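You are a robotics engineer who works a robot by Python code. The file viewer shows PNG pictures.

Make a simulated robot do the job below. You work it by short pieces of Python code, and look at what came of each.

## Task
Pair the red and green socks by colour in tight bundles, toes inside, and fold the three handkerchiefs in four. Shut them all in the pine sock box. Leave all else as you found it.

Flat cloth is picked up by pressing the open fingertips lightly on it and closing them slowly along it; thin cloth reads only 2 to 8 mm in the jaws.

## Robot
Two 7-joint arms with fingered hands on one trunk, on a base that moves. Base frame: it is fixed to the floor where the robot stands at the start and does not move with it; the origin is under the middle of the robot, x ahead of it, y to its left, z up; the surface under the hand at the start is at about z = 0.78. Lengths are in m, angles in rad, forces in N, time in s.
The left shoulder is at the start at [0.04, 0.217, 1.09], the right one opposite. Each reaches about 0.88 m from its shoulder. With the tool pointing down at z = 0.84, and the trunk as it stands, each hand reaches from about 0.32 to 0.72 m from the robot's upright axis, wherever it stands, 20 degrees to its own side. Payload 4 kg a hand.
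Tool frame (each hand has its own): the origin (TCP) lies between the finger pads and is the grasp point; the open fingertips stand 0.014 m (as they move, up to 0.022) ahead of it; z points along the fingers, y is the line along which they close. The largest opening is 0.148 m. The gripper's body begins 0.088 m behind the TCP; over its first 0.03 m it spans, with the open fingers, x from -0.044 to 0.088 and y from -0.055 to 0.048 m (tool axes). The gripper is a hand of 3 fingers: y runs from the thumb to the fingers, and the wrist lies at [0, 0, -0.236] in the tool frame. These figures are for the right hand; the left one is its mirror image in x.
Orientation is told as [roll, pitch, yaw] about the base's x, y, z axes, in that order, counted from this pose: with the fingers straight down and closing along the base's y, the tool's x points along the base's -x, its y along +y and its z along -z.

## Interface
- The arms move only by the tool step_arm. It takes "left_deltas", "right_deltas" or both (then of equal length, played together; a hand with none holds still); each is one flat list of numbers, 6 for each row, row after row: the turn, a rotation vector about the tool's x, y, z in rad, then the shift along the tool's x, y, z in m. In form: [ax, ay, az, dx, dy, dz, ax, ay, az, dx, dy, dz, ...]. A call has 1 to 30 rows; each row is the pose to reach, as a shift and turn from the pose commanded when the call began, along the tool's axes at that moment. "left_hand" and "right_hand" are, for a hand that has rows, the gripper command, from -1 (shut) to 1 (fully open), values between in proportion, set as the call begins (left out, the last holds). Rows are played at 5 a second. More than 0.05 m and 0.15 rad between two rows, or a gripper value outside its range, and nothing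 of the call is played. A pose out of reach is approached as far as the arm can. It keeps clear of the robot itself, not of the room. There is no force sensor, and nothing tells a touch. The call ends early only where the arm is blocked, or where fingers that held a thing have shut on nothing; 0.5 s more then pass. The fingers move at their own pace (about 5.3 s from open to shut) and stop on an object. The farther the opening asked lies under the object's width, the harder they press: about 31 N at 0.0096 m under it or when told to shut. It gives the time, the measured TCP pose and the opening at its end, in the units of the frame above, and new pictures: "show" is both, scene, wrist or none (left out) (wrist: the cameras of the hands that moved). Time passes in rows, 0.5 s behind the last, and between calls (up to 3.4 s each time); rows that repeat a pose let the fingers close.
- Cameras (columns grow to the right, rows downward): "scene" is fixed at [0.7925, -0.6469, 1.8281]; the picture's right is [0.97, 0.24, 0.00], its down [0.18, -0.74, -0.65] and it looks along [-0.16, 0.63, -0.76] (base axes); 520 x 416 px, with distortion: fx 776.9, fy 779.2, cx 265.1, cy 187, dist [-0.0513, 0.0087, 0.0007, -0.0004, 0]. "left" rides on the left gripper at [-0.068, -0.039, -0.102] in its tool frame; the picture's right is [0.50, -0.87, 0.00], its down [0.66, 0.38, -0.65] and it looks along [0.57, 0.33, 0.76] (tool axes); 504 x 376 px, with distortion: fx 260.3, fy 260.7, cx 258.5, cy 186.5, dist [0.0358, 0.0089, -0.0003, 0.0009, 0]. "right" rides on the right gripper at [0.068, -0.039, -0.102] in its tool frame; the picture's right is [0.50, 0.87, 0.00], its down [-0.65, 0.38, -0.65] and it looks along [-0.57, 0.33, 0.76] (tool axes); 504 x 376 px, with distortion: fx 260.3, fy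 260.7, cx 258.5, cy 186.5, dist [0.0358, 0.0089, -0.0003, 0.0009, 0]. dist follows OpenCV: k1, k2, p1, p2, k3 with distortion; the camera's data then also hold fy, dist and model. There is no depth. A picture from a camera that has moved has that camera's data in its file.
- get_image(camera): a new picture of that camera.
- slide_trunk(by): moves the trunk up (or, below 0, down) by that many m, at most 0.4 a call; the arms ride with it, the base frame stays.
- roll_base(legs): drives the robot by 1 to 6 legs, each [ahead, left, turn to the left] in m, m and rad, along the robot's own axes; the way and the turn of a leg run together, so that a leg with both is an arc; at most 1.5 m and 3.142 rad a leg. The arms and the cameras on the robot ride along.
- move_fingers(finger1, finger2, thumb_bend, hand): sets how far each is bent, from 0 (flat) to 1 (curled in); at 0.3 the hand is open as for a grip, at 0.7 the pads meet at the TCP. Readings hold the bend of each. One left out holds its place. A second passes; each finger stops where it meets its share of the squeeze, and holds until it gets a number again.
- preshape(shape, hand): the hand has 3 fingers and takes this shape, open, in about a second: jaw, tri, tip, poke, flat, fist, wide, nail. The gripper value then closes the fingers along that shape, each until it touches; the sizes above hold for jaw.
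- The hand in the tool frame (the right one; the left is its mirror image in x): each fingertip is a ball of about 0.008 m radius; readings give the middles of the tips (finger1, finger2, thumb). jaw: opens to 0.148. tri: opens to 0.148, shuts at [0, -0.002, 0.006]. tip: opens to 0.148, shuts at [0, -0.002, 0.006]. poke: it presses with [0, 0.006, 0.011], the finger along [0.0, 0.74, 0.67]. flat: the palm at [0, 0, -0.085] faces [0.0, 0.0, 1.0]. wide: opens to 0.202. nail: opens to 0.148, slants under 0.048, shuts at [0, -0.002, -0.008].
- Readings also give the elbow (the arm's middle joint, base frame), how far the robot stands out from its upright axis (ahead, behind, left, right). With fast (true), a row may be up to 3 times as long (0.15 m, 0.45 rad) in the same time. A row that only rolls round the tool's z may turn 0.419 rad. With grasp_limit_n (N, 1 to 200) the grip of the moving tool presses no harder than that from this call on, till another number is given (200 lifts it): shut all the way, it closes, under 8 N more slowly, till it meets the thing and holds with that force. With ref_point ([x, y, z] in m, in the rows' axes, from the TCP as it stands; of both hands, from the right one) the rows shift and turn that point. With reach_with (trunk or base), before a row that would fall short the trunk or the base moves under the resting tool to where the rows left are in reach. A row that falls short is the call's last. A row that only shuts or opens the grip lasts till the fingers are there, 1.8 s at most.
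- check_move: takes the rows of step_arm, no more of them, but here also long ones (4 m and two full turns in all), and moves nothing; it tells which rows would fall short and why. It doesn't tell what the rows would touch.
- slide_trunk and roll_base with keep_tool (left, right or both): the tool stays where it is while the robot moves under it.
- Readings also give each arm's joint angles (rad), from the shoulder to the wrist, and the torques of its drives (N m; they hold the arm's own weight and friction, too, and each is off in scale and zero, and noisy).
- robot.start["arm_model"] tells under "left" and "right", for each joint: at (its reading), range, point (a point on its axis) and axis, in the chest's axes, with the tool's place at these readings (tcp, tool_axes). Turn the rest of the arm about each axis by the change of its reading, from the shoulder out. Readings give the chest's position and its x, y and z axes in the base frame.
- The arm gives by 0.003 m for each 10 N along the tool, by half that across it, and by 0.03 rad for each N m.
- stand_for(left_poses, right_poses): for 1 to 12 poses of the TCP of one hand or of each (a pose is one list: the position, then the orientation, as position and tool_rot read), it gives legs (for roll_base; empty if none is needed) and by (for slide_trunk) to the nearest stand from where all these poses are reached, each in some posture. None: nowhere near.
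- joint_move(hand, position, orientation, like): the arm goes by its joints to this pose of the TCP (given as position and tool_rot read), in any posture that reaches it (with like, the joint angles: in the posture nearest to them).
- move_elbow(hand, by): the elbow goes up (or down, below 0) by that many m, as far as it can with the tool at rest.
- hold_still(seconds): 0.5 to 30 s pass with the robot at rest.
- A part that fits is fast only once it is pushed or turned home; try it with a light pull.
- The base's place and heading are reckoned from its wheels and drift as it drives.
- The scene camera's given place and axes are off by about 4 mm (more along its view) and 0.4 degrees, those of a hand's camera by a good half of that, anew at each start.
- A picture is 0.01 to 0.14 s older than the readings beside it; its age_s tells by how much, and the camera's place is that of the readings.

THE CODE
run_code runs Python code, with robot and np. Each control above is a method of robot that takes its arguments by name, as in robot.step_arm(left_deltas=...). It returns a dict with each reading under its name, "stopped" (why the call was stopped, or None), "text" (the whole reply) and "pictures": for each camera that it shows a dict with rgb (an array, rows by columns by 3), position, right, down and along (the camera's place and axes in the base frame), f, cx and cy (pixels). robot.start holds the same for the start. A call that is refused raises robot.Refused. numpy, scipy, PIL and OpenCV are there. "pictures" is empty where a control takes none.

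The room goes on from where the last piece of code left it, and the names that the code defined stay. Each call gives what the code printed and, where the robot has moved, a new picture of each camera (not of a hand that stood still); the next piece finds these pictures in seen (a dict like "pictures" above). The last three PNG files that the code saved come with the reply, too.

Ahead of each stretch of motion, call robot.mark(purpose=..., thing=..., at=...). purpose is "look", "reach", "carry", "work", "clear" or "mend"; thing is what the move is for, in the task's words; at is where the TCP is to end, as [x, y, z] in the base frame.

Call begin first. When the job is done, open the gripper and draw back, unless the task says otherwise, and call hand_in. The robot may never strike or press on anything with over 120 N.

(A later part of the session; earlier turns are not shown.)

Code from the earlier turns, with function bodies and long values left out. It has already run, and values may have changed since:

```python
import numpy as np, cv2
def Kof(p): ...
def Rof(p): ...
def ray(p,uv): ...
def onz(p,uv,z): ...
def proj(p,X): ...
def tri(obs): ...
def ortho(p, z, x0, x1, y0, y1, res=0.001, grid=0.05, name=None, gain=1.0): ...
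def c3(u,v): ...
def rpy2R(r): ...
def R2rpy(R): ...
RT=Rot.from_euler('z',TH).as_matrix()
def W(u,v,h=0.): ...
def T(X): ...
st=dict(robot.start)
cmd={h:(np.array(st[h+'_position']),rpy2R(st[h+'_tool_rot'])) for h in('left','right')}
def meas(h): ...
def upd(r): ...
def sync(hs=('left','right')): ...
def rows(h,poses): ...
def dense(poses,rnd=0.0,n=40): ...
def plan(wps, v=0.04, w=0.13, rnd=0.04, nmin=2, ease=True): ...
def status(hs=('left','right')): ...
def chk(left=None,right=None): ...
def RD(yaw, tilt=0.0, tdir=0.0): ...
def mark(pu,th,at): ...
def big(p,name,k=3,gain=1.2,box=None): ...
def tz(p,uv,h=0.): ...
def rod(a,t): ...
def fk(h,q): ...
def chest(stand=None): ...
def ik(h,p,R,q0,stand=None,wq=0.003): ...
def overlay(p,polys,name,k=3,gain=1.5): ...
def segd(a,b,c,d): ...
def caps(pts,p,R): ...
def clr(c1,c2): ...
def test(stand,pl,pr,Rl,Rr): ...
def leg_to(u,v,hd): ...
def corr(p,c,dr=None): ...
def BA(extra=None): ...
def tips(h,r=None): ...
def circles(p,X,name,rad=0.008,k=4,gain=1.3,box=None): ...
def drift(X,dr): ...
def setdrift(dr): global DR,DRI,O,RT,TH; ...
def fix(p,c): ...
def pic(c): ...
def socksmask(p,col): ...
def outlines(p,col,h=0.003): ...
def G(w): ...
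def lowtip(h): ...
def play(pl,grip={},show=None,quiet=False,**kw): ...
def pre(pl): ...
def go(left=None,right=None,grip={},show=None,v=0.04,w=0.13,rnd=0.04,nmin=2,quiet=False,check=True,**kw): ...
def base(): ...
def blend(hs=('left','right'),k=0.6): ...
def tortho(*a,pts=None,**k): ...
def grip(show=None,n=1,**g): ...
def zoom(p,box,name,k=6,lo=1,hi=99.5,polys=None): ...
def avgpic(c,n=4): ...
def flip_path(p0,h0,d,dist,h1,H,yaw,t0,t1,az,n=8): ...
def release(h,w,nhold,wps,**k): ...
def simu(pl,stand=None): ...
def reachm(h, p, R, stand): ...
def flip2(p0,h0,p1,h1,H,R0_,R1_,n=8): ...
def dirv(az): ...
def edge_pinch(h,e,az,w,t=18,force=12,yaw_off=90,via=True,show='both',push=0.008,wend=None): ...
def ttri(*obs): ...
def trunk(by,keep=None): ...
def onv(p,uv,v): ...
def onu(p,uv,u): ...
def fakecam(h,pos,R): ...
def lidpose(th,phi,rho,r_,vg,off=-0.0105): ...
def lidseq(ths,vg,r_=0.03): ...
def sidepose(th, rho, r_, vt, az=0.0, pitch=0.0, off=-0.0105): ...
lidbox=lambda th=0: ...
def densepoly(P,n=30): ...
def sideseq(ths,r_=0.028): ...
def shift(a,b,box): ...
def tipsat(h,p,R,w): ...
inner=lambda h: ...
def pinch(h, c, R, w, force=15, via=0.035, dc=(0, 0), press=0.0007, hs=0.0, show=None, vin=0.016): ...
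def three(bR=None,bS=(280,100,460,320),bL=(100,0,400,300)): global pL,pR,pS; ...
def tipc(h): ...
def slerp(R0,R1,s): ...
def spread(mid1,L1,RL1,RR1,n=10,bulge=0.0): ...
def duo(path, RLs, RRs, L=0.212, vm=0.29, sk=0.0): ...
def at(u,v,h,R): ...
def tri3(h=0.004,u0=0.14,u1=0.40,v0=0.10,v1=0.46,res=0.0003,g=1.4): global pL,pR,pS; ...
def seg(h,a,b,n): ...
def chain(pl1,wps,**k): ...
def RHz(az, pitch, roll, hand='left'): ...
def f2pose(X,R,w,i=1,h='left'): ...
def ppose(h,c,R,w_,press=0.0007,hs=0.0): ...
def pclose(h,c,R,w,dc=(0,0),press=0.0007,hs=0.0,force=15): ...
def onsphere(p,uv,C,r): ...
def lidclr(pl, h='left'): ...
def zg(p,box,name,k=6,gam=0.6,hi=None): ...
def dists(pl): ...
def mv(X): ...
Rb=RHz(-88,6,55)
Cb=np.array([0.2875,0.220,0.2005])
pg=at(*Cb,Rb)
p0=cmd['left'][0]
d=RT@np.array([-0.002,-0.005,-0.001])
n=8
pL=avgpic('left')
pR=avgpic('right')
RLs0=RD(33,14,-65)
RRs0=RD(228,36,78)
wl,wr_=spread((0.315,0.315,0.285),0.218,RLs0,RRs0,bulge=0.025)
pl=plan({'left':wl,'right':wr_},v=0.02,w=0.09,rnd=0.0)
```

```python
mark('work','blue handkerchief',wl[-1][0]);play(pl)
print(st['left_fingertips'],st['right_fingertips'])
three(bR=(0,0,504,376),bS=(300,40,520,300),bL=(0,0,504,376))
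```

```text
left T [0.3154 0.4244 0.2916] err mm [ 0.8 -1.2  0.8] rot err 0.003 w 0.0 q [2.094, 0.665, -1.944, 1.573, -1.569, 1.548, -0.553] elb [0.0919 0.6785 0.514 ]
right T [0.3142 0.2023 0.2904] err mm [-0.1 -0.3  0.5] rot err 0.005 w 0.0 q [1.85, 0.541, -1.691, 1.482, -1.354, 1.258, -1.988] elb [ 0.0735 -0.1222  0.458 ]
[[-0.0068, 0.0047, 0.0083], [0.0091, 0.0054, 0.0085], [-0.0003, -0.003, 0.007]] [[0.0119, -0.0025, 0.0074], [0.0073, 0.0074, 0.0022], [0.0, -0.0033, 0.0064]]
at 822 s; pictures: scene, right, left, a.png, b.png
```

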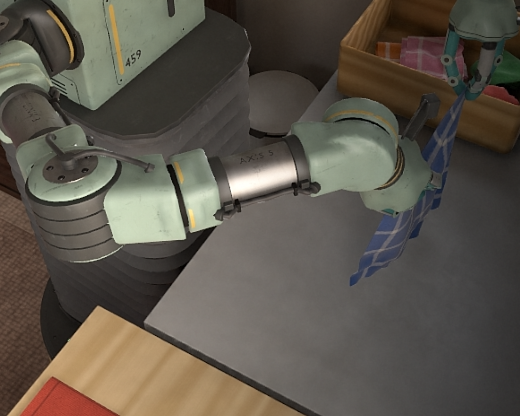

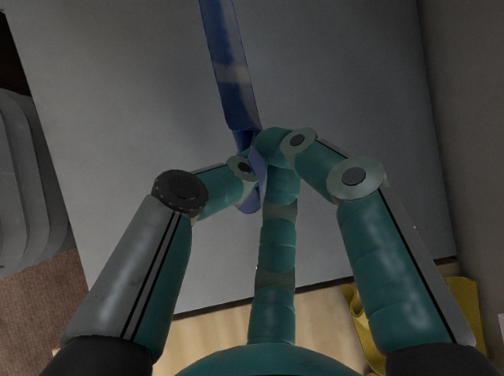

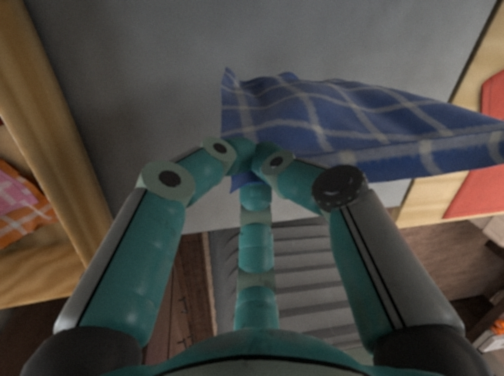

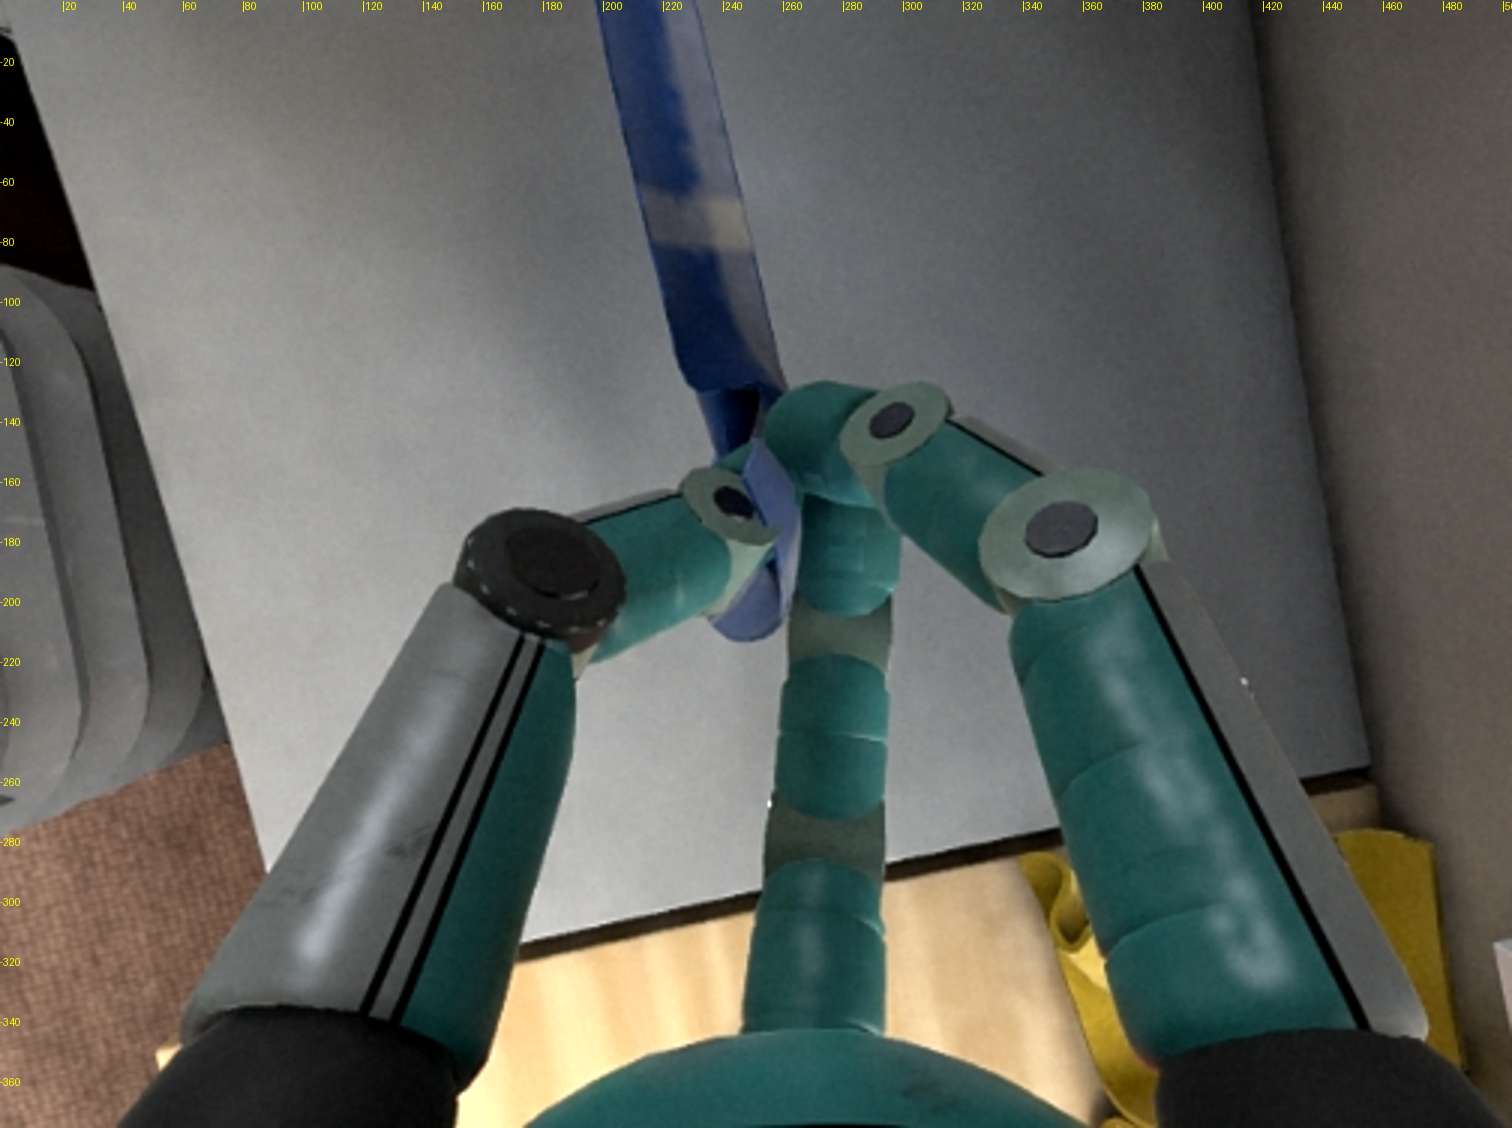

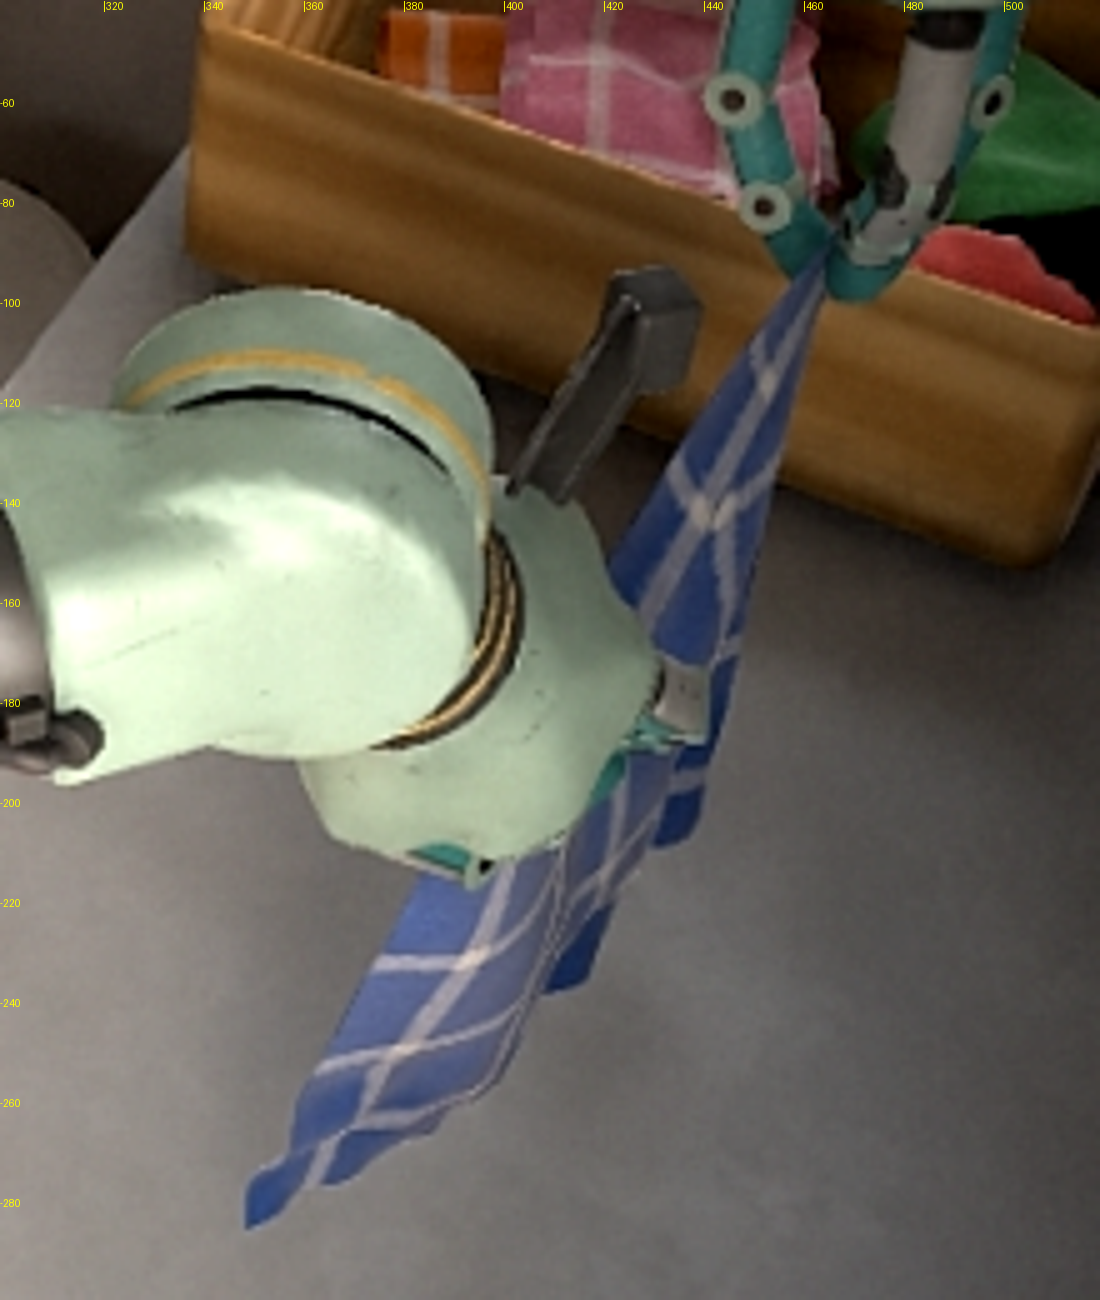

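```python
pR=avgpic('right');pL=avgpic('left');pS=avgpic('scene')
zoom(pL,(200,40,504,210),'a.png',k=4)
for h in (0.02,0.035,0.05,0.065):
    X=tz(pS,(348,285),h);Xw=W(X[0],X[1],h);print('B',X.round(4),'dist',round(np.linalg.norm(Xw-tipc('right')),3),proj(pL,Xw[None]).round(0),proj(pR,Xw[None]).round(0))
for h in (0.02,0.035,0.05,0.065):
    X=tz(pL,(226,67),h);Xw=W(X[0],X[1],h);print('A',X.round(4),'dist',round(np.linalg.norm(Xw-tipc('left')),3),proj(pS,Xw[None]).round(0))
```

```text
B [0.2489 0.2044 0.02  ] dist 0.273 [[351. 110.]] [[217. 178.]]
B [0.2522 0.1949 0.035 ] dist 0.258 [[362. 111.]] [[219. 184.]]
B [0.2554 0.1854 0.05  ] dist 0.243 [[373. 112.]] [[222. 191.]]
B [0.2587 0.1758 0.065 ] dist 0.229 [[385. 112.]] [[224. 198.]]
A [0.3143 0.4062 0.02  ] dist 0.266 [[434. 214.]]
A [0.317  0.4079 0.035 ] dist 0.251 [[438. 208.]]
A [0.3198 0.4097 0.05  ] dist 0.235 [[441. 202.]]
A [0.3226 0.4115 0.065 ] dist 0.22 [[445. 197.]]
at 822 s; pictures: a.png
```

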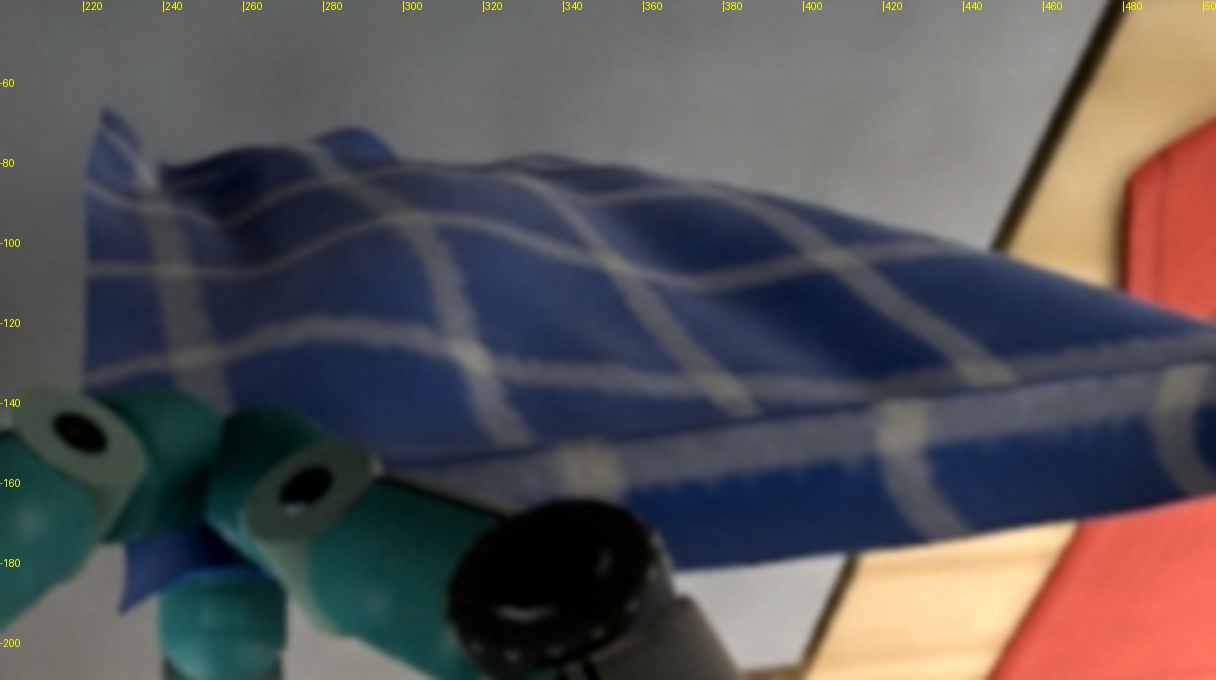

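```python
Lb=0.218;vm=0.315
path=[(0.322,0.256),(0.292,0.237),(0.258,0.221),(0.213,0.190)]
RLs=[RD(33,14,-62),RD(33,14,-55),RD(33,15,-48),RD(33,16,-42)];RRs=[RD(230,36,77),RD(232,35,75),RD(234,34,73),RD(236,33,72)]
wl,wr_=duo(path,RLs,RRs,L=Lb,vm=vm)
pl=plan({'left':wl,'right':wr_},v=0.013,w=0.08,rnd=0.015);ok=pre(pl);print(ok,len(pl['left']));simu(pl)
if ok:
    mark('work','blue handkerchief',wl[-1][0]);play(pl)
    tri3(0.004,0.14,0.42,0.14,0.49)
```

```text
True 14
[(0, 0, 185), (0, 0, 184), (0, 0, 184), (0, 0, 183), (0, 0, 182), (0, 0, 180), (0, 0, 180), (0, 0, 179), (0, 0, 178), (0, 0, 177), (0, 0, 177), (0, 0, 176), (0, 0, 176), (0, 0, 176)]
{'left': array([ 2.0257,  0.8299, -1.985 ,  2.1729, -1.9026,  1.3223,  0.0303]), 'right': array([ 1.796 ,  0.6853, -1.8032,  2.0134, -1.6831,  0.9838, -1.6069])}
left T [0.2123 0.4244 0.1962] err mm [ 0.3 -0.8  0.4] rot err 0.004 w 0.0 q [2.035, 0.824, -2.005, 2.187, -1.906, 1.306, 0.054] elb [0.0721 0.7259 0.48  ]
right T [0.2119 0.2021 0.1958] err mm [-0.3 -0.7  0.8] rot err 0.004 w 0.0 q [1.803, 0.691, -1.82, 2.028, -1.684, 0.965, -1.599] elb [ 0.0461 -0.1685  0.433 ]
at 826 s; pictures: scene, right, left, a.png, b.png, c.png
```

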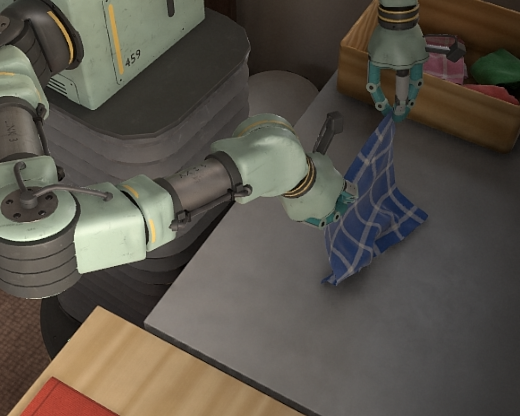

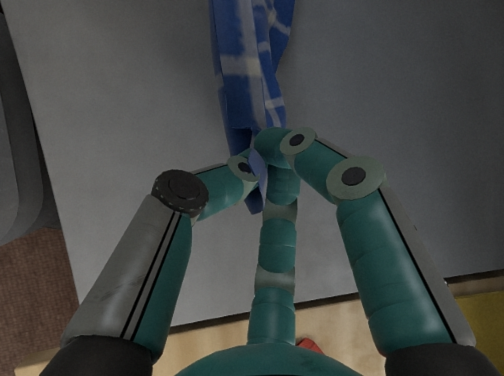

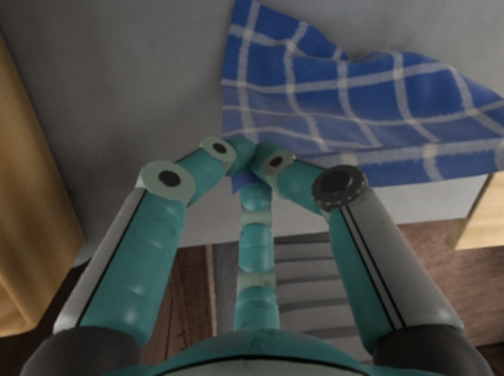

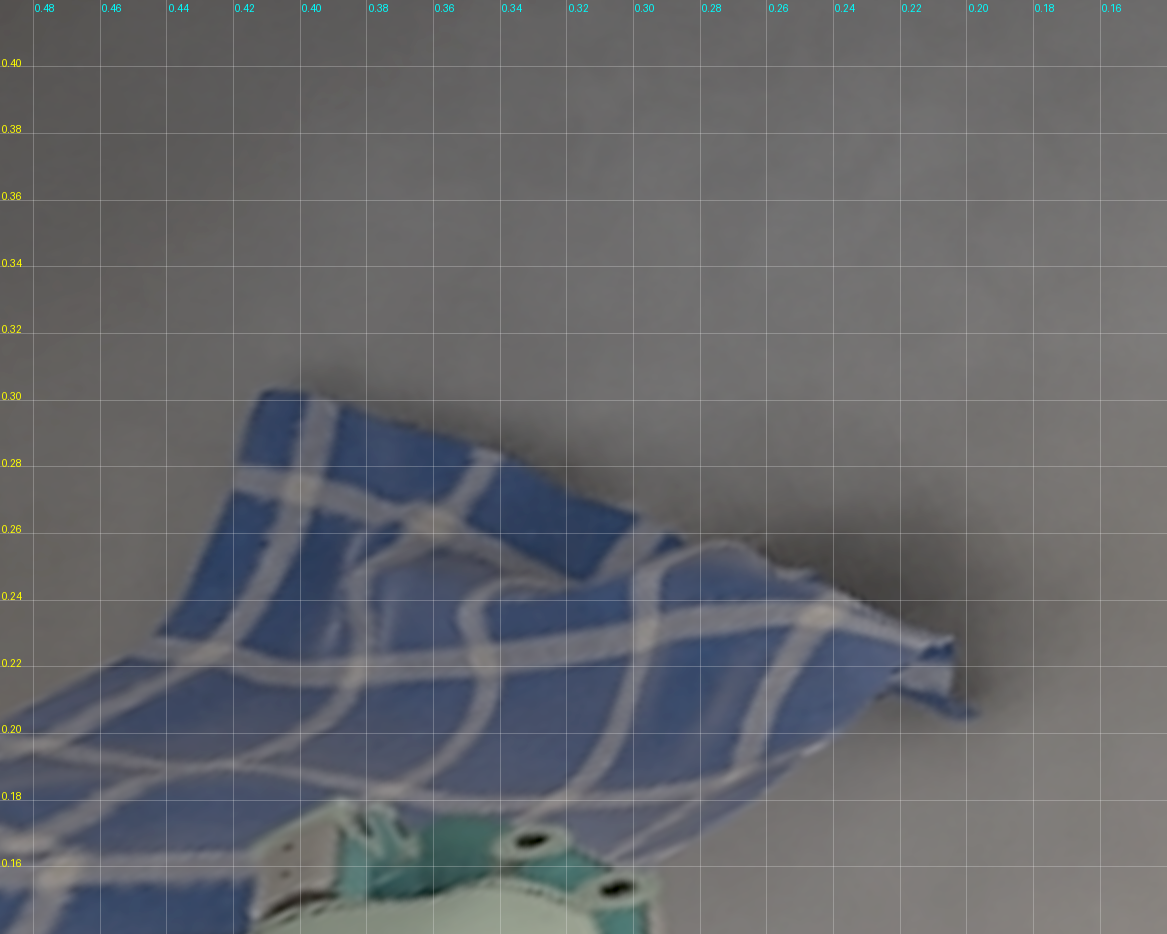

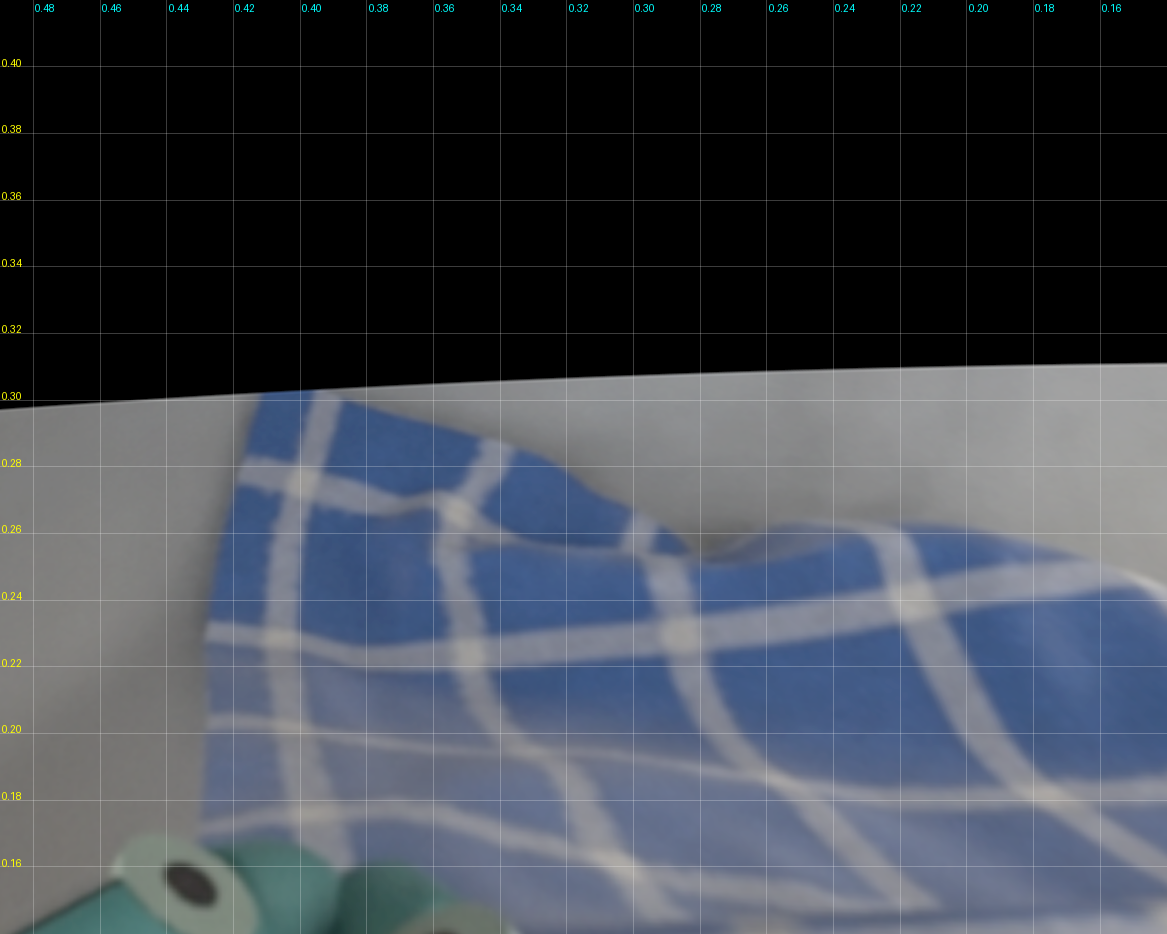

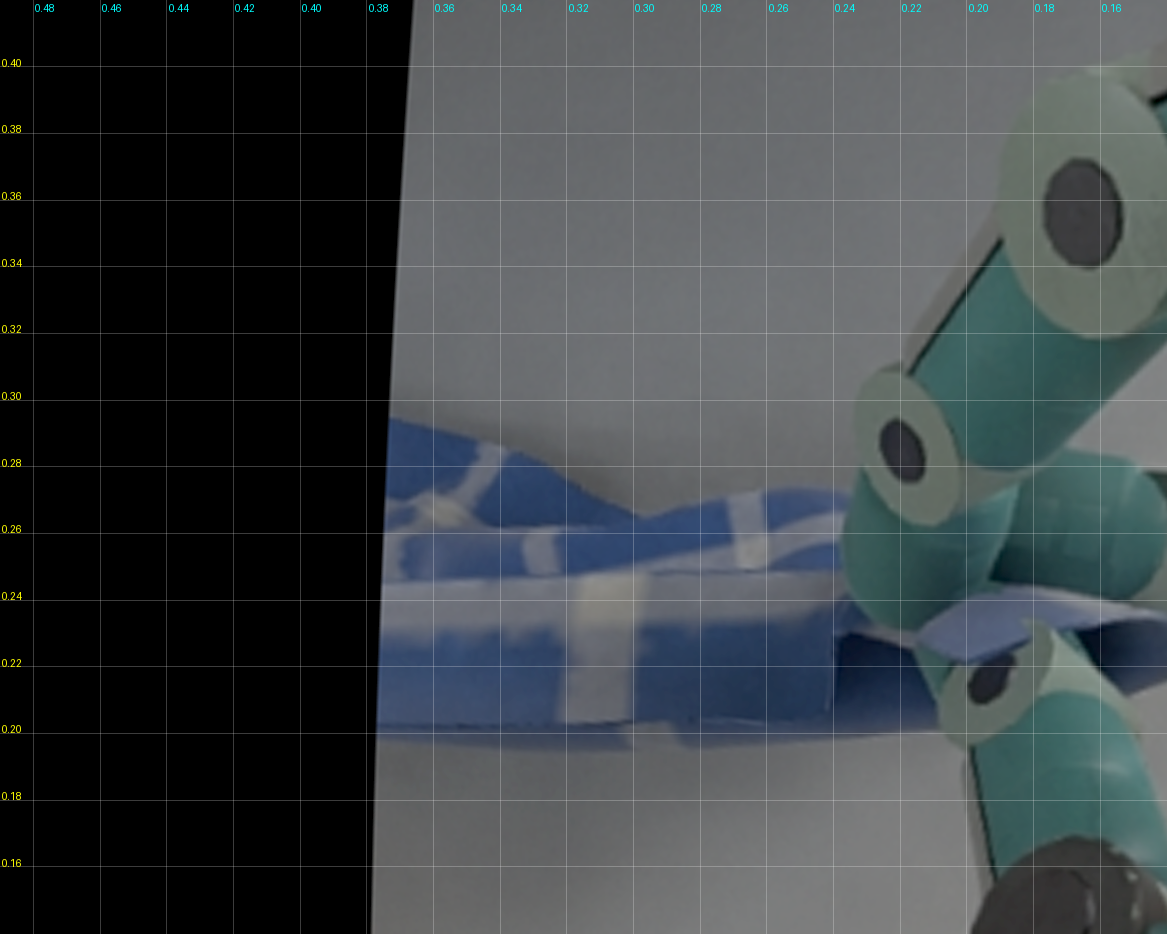

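```python
path=[(0.255,0.235),(0.32,0.268),(0.395,0.272)]
RLs=[RD(33,16,-45),RD(33,17,-40),RD(33,19,-32)];RRs=[RD(245,35,72),RD(256,38,72),RD(266,40,70)]
wl,wr_=duo(path,RLs,RRs,L=0.219,vm=vm)
pl=plan({'left':wl,'right':wr_},v=0.018,w=0.08,rnd=0.03);ok=pre(pl);print(ok,len(pl['left']));simu(pl);lidclr(pl)
if ok:
    mark('mend','blue handkerchief',wl[-1][0]);play(pl)
    print(st['left_fingertips'],st['right_fingertips'])
    three(bR=(100,0,420,280),bS=(330,60,520,330),bL=(180,0,504,260))
```

```text
True 14
[(0, 0, 176), (0, 0, 177), (0, 0, 178), (0, 0, 180), (0, 0, 181), (0, 0, 182), (0, 0, 182), (0, 0, 183), (0, 0, 184), (0, 0, 184), (0, 0, 184), (0, 0, 184), (0, 0, 184), (0, 0, 184)]
{'left': array([ 2.0264,  0.5709, -1.9651,  1.373 , -1.6604,  1.4187, -0.5845]), 'right': array([ 1.7552,  0.4106, -1.6449,  1.1288, -1.3513,  1.2616, -2.8803])}
[(215, 185, 0), (209, 192, 0), (202, 200, 0), (193, 209, 0), (185, 217, 0), (177, 223, 0), (168, 229, 0), (160, 235, 0), (151, 239, 0), (143, 241, 0), (136, 242, 0), (130, 243, 0), (126, 243, 0), (124, 244, 0)]
[ 2.03  0.57 -1.97  1.37 -1.66  1.42 -0.58]
left T [0.3936 0.4263 0.2785] err mm [0.5 0.6 0.8] rot err 0.001 w 0.0 q [2.035, 0.583, -1.972, 1.41, -1.667, 1.405, -0.557] elb [0.1112 0.6507 0.504 ]
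right T [0.3935 0.2019 0.278 ] err mm [-0.2  0.1  1.4] rot err 0.005 w 0.0 q [1.752, 0.433, -1.635, 1.183, -1.372, 1.237, -2.841] elb [ 0.0981 -0.0882  0.432 ]
[[-0.0068, 0.0047, 0.0083], [0.0091, 0.0054, 0.0085], [-0.0003, -0.003, 0.007]] [[0.0122, -0.0042, 0.007], [0.0089, 0.007, 0.0013], [0.0004, -0.0019, 0.0065]]
at 830 s; pictures: scene, right, left, a.png, b.png, c.png
```

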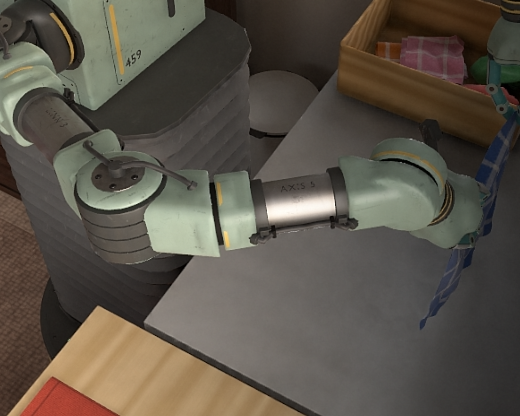

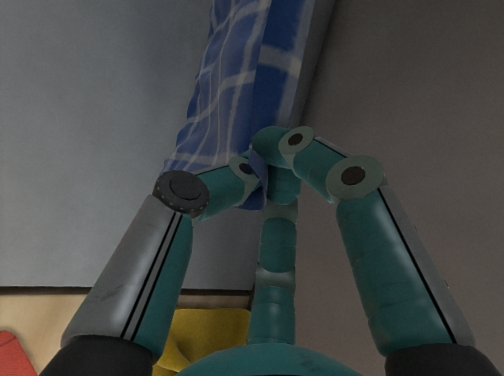

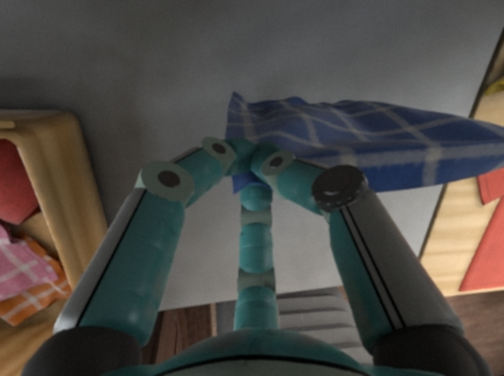

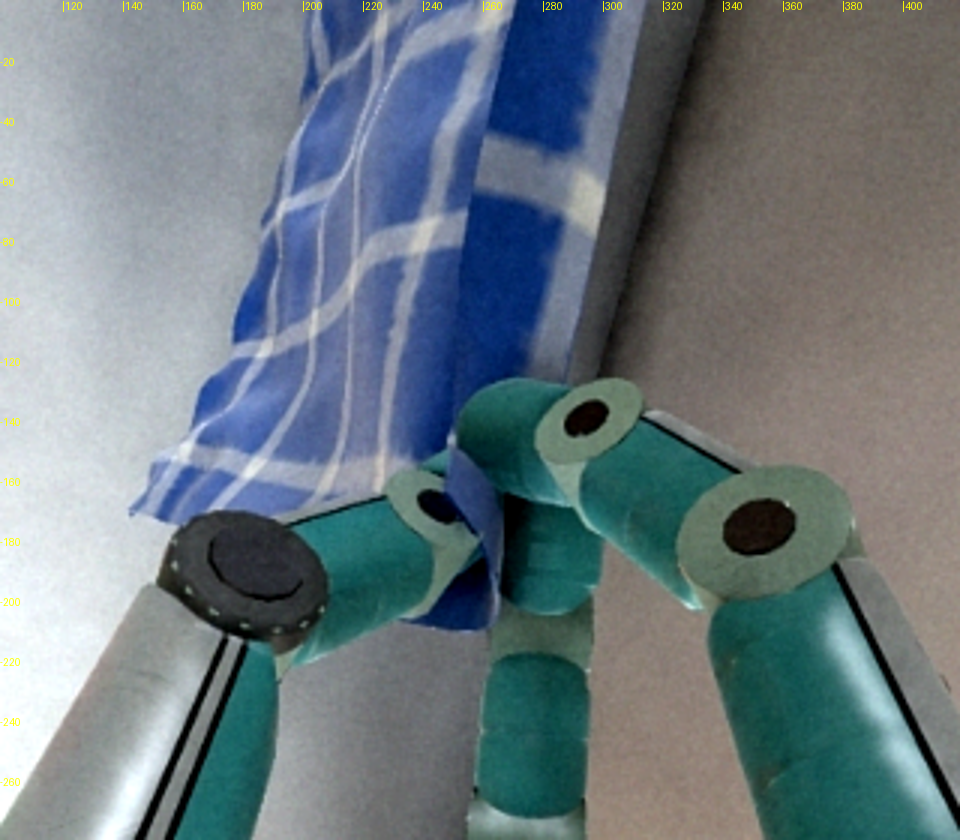

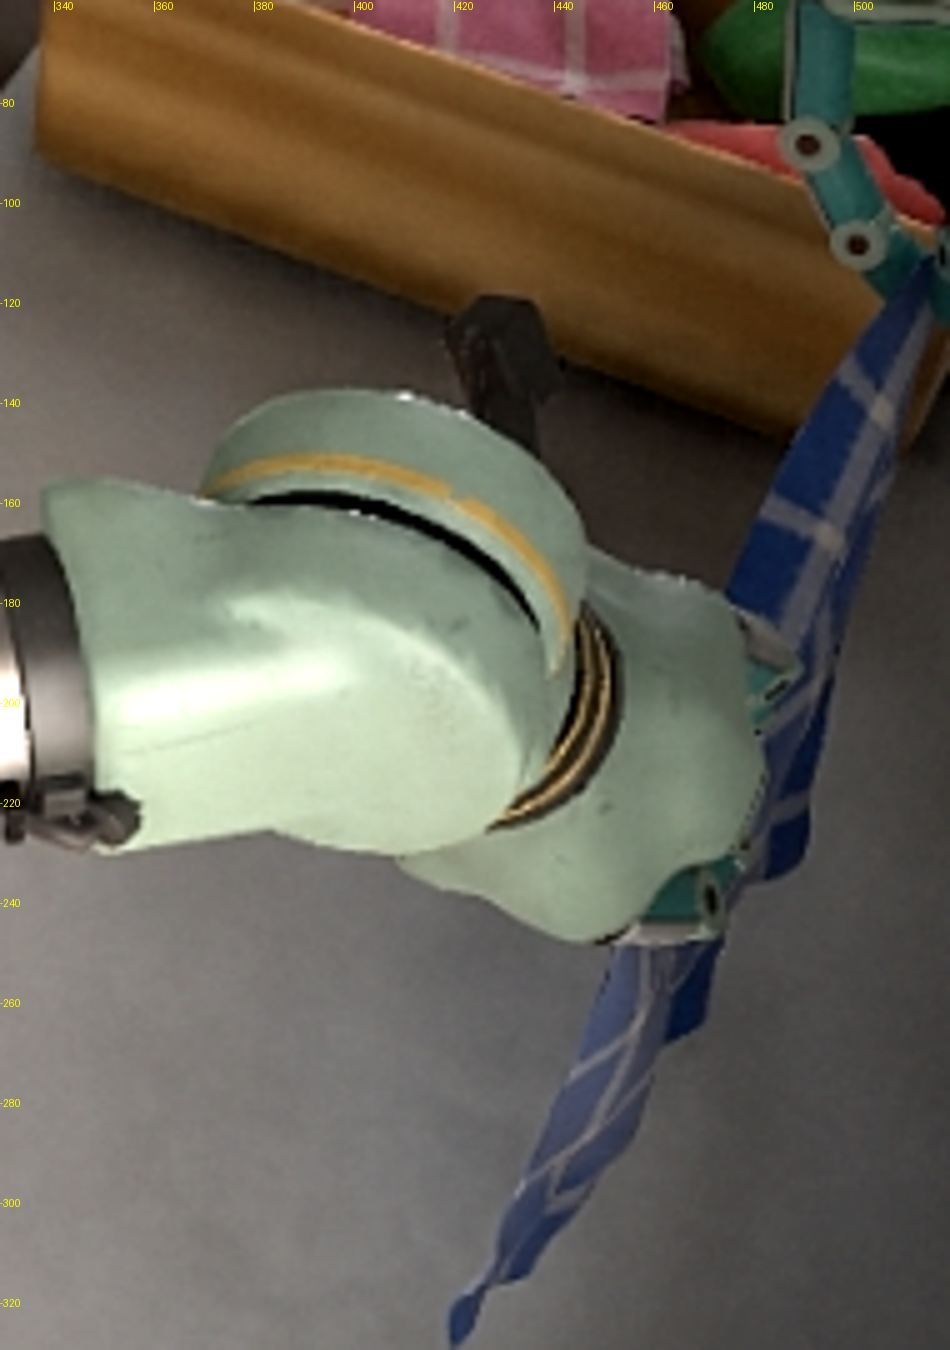

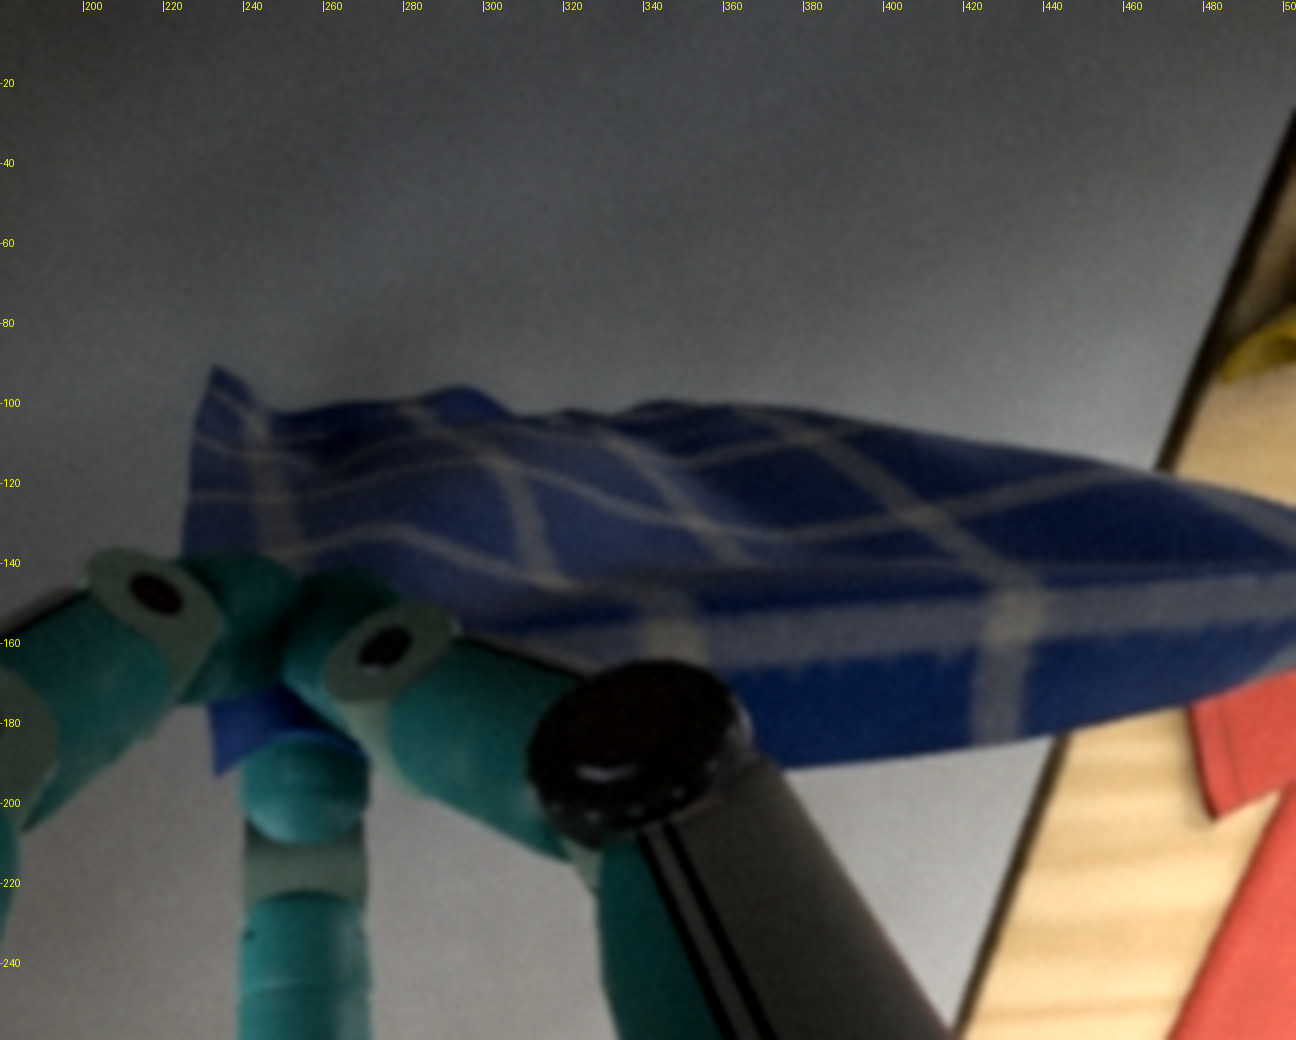

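```python
ttri((pS,(420,329)),(pR,(143,171)))
ttri((pS,(432,315)),(pR,(150,153)))
ttri((pS,(483,235)),(pL,(233,91)))
for h in (0.015,0.025,0.035):
    X=tz(pL,(233,91),h);Xw=W(X[0],X[1],h);print('A',X.round(4),'dist',round(np.linalg.norm(Xw-tipc('left')),3),proj(pS,Xw[None]).round(0))
```

```text
[0.3725 0.1728 0.0387] [array([-5.3, -0.9]), array([7., 0.])]
[0.3769 0.1977 0.0466] [array([-7.4, -1.1]), array([9.8, 0.2])]
[0.4059 0.4113 0.0109] [array([2.6, 1.3]), array([0. , 3.7])]
A [0.4111 0.4116 0.015 ] dist 0.258 [[489. 236.]]
A [0.4119 0.4126 0.025 ] dist 0.248 [[491. 232.]]
A [0.4127 0.4136 0.035 ] dist 0.238 [[493. 228.]]
at 830 s; pictures: none, as the robot has not moved
```

```python
path=[(0.365,0.265),(0.325,0.250),(0.292,0.234),(0.268,0.222),(0.25,0.212),(0.236,0.202),(0.226,0.194),(0.220,0.189)]
n=len(path)
RLs=[slerp(RD(33,19,-32),RD(33,16,-42),(i+1)/n) for i in range(n)];RRs=[slerp(RD(266,40,70),RD(264,36,70),(i+1)/n) for i in range(n)]
wl,wr_=duo(path,RLs,RRs,L=0.2175,vm=vm)
pl={'left':wl,'right':wr_};ok=pre(pl);print(ok);simu(pl)
if ok:
    mark('work','blue handkerchief',wl[-1][0]);play(pl)
    print(st['left_fingertips'],st['right_fingertips'])
    tri3(0.004,0.14,0.42,0.14,0.49)
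```

```text
True
[(0, 0, 182), (0, 0, 182), (0, 0, 181), (0, 0, 181), (0, 0, 180), (0, 0, 180), (0, 0, 179), (0, 0, 179)]
{'left': array([ 2.0302,  0.8203, -2.0006,  2.148 , -1.8896,  1.3059,  0.0161]), 'right': array([ 1.7383,  0.7136, -1.7517,  2.0208, -1.7328,  0.9624, -2.0886])}
left T [0.2196 0.4254 0.1954] err mm [0.9 0.3 0.6] rot err 0.005 w 0.0 q [2.035, 0.82, -2.018, 2.164, -1.902, 1.288, 0.045] elb [0.0724 0.7249 0.481 ]
right T [0.2188 0.2019 0.1948] err mm [-0.3 -1.   0.9] rot err 0.005 w 0.0 q [1.765, 0.716, -1.799, 2.037, -1.726, 0.922, -2.072] elb [ 0.0427 -0.1746  0.422 ]
[[-0.0068, 0.0047, 0.0083], [0.0091, 0.0054, 0.0085], [-0.0003, -0.003, 0.007]] [[0.0122, -0.0042, 0.007], [0.0089, 0.007, 0.0013], [0.0004, -0.0019, 0.0065]]
at 832 s; pictures: scene, right, left, a.png, b.png, c.png
```

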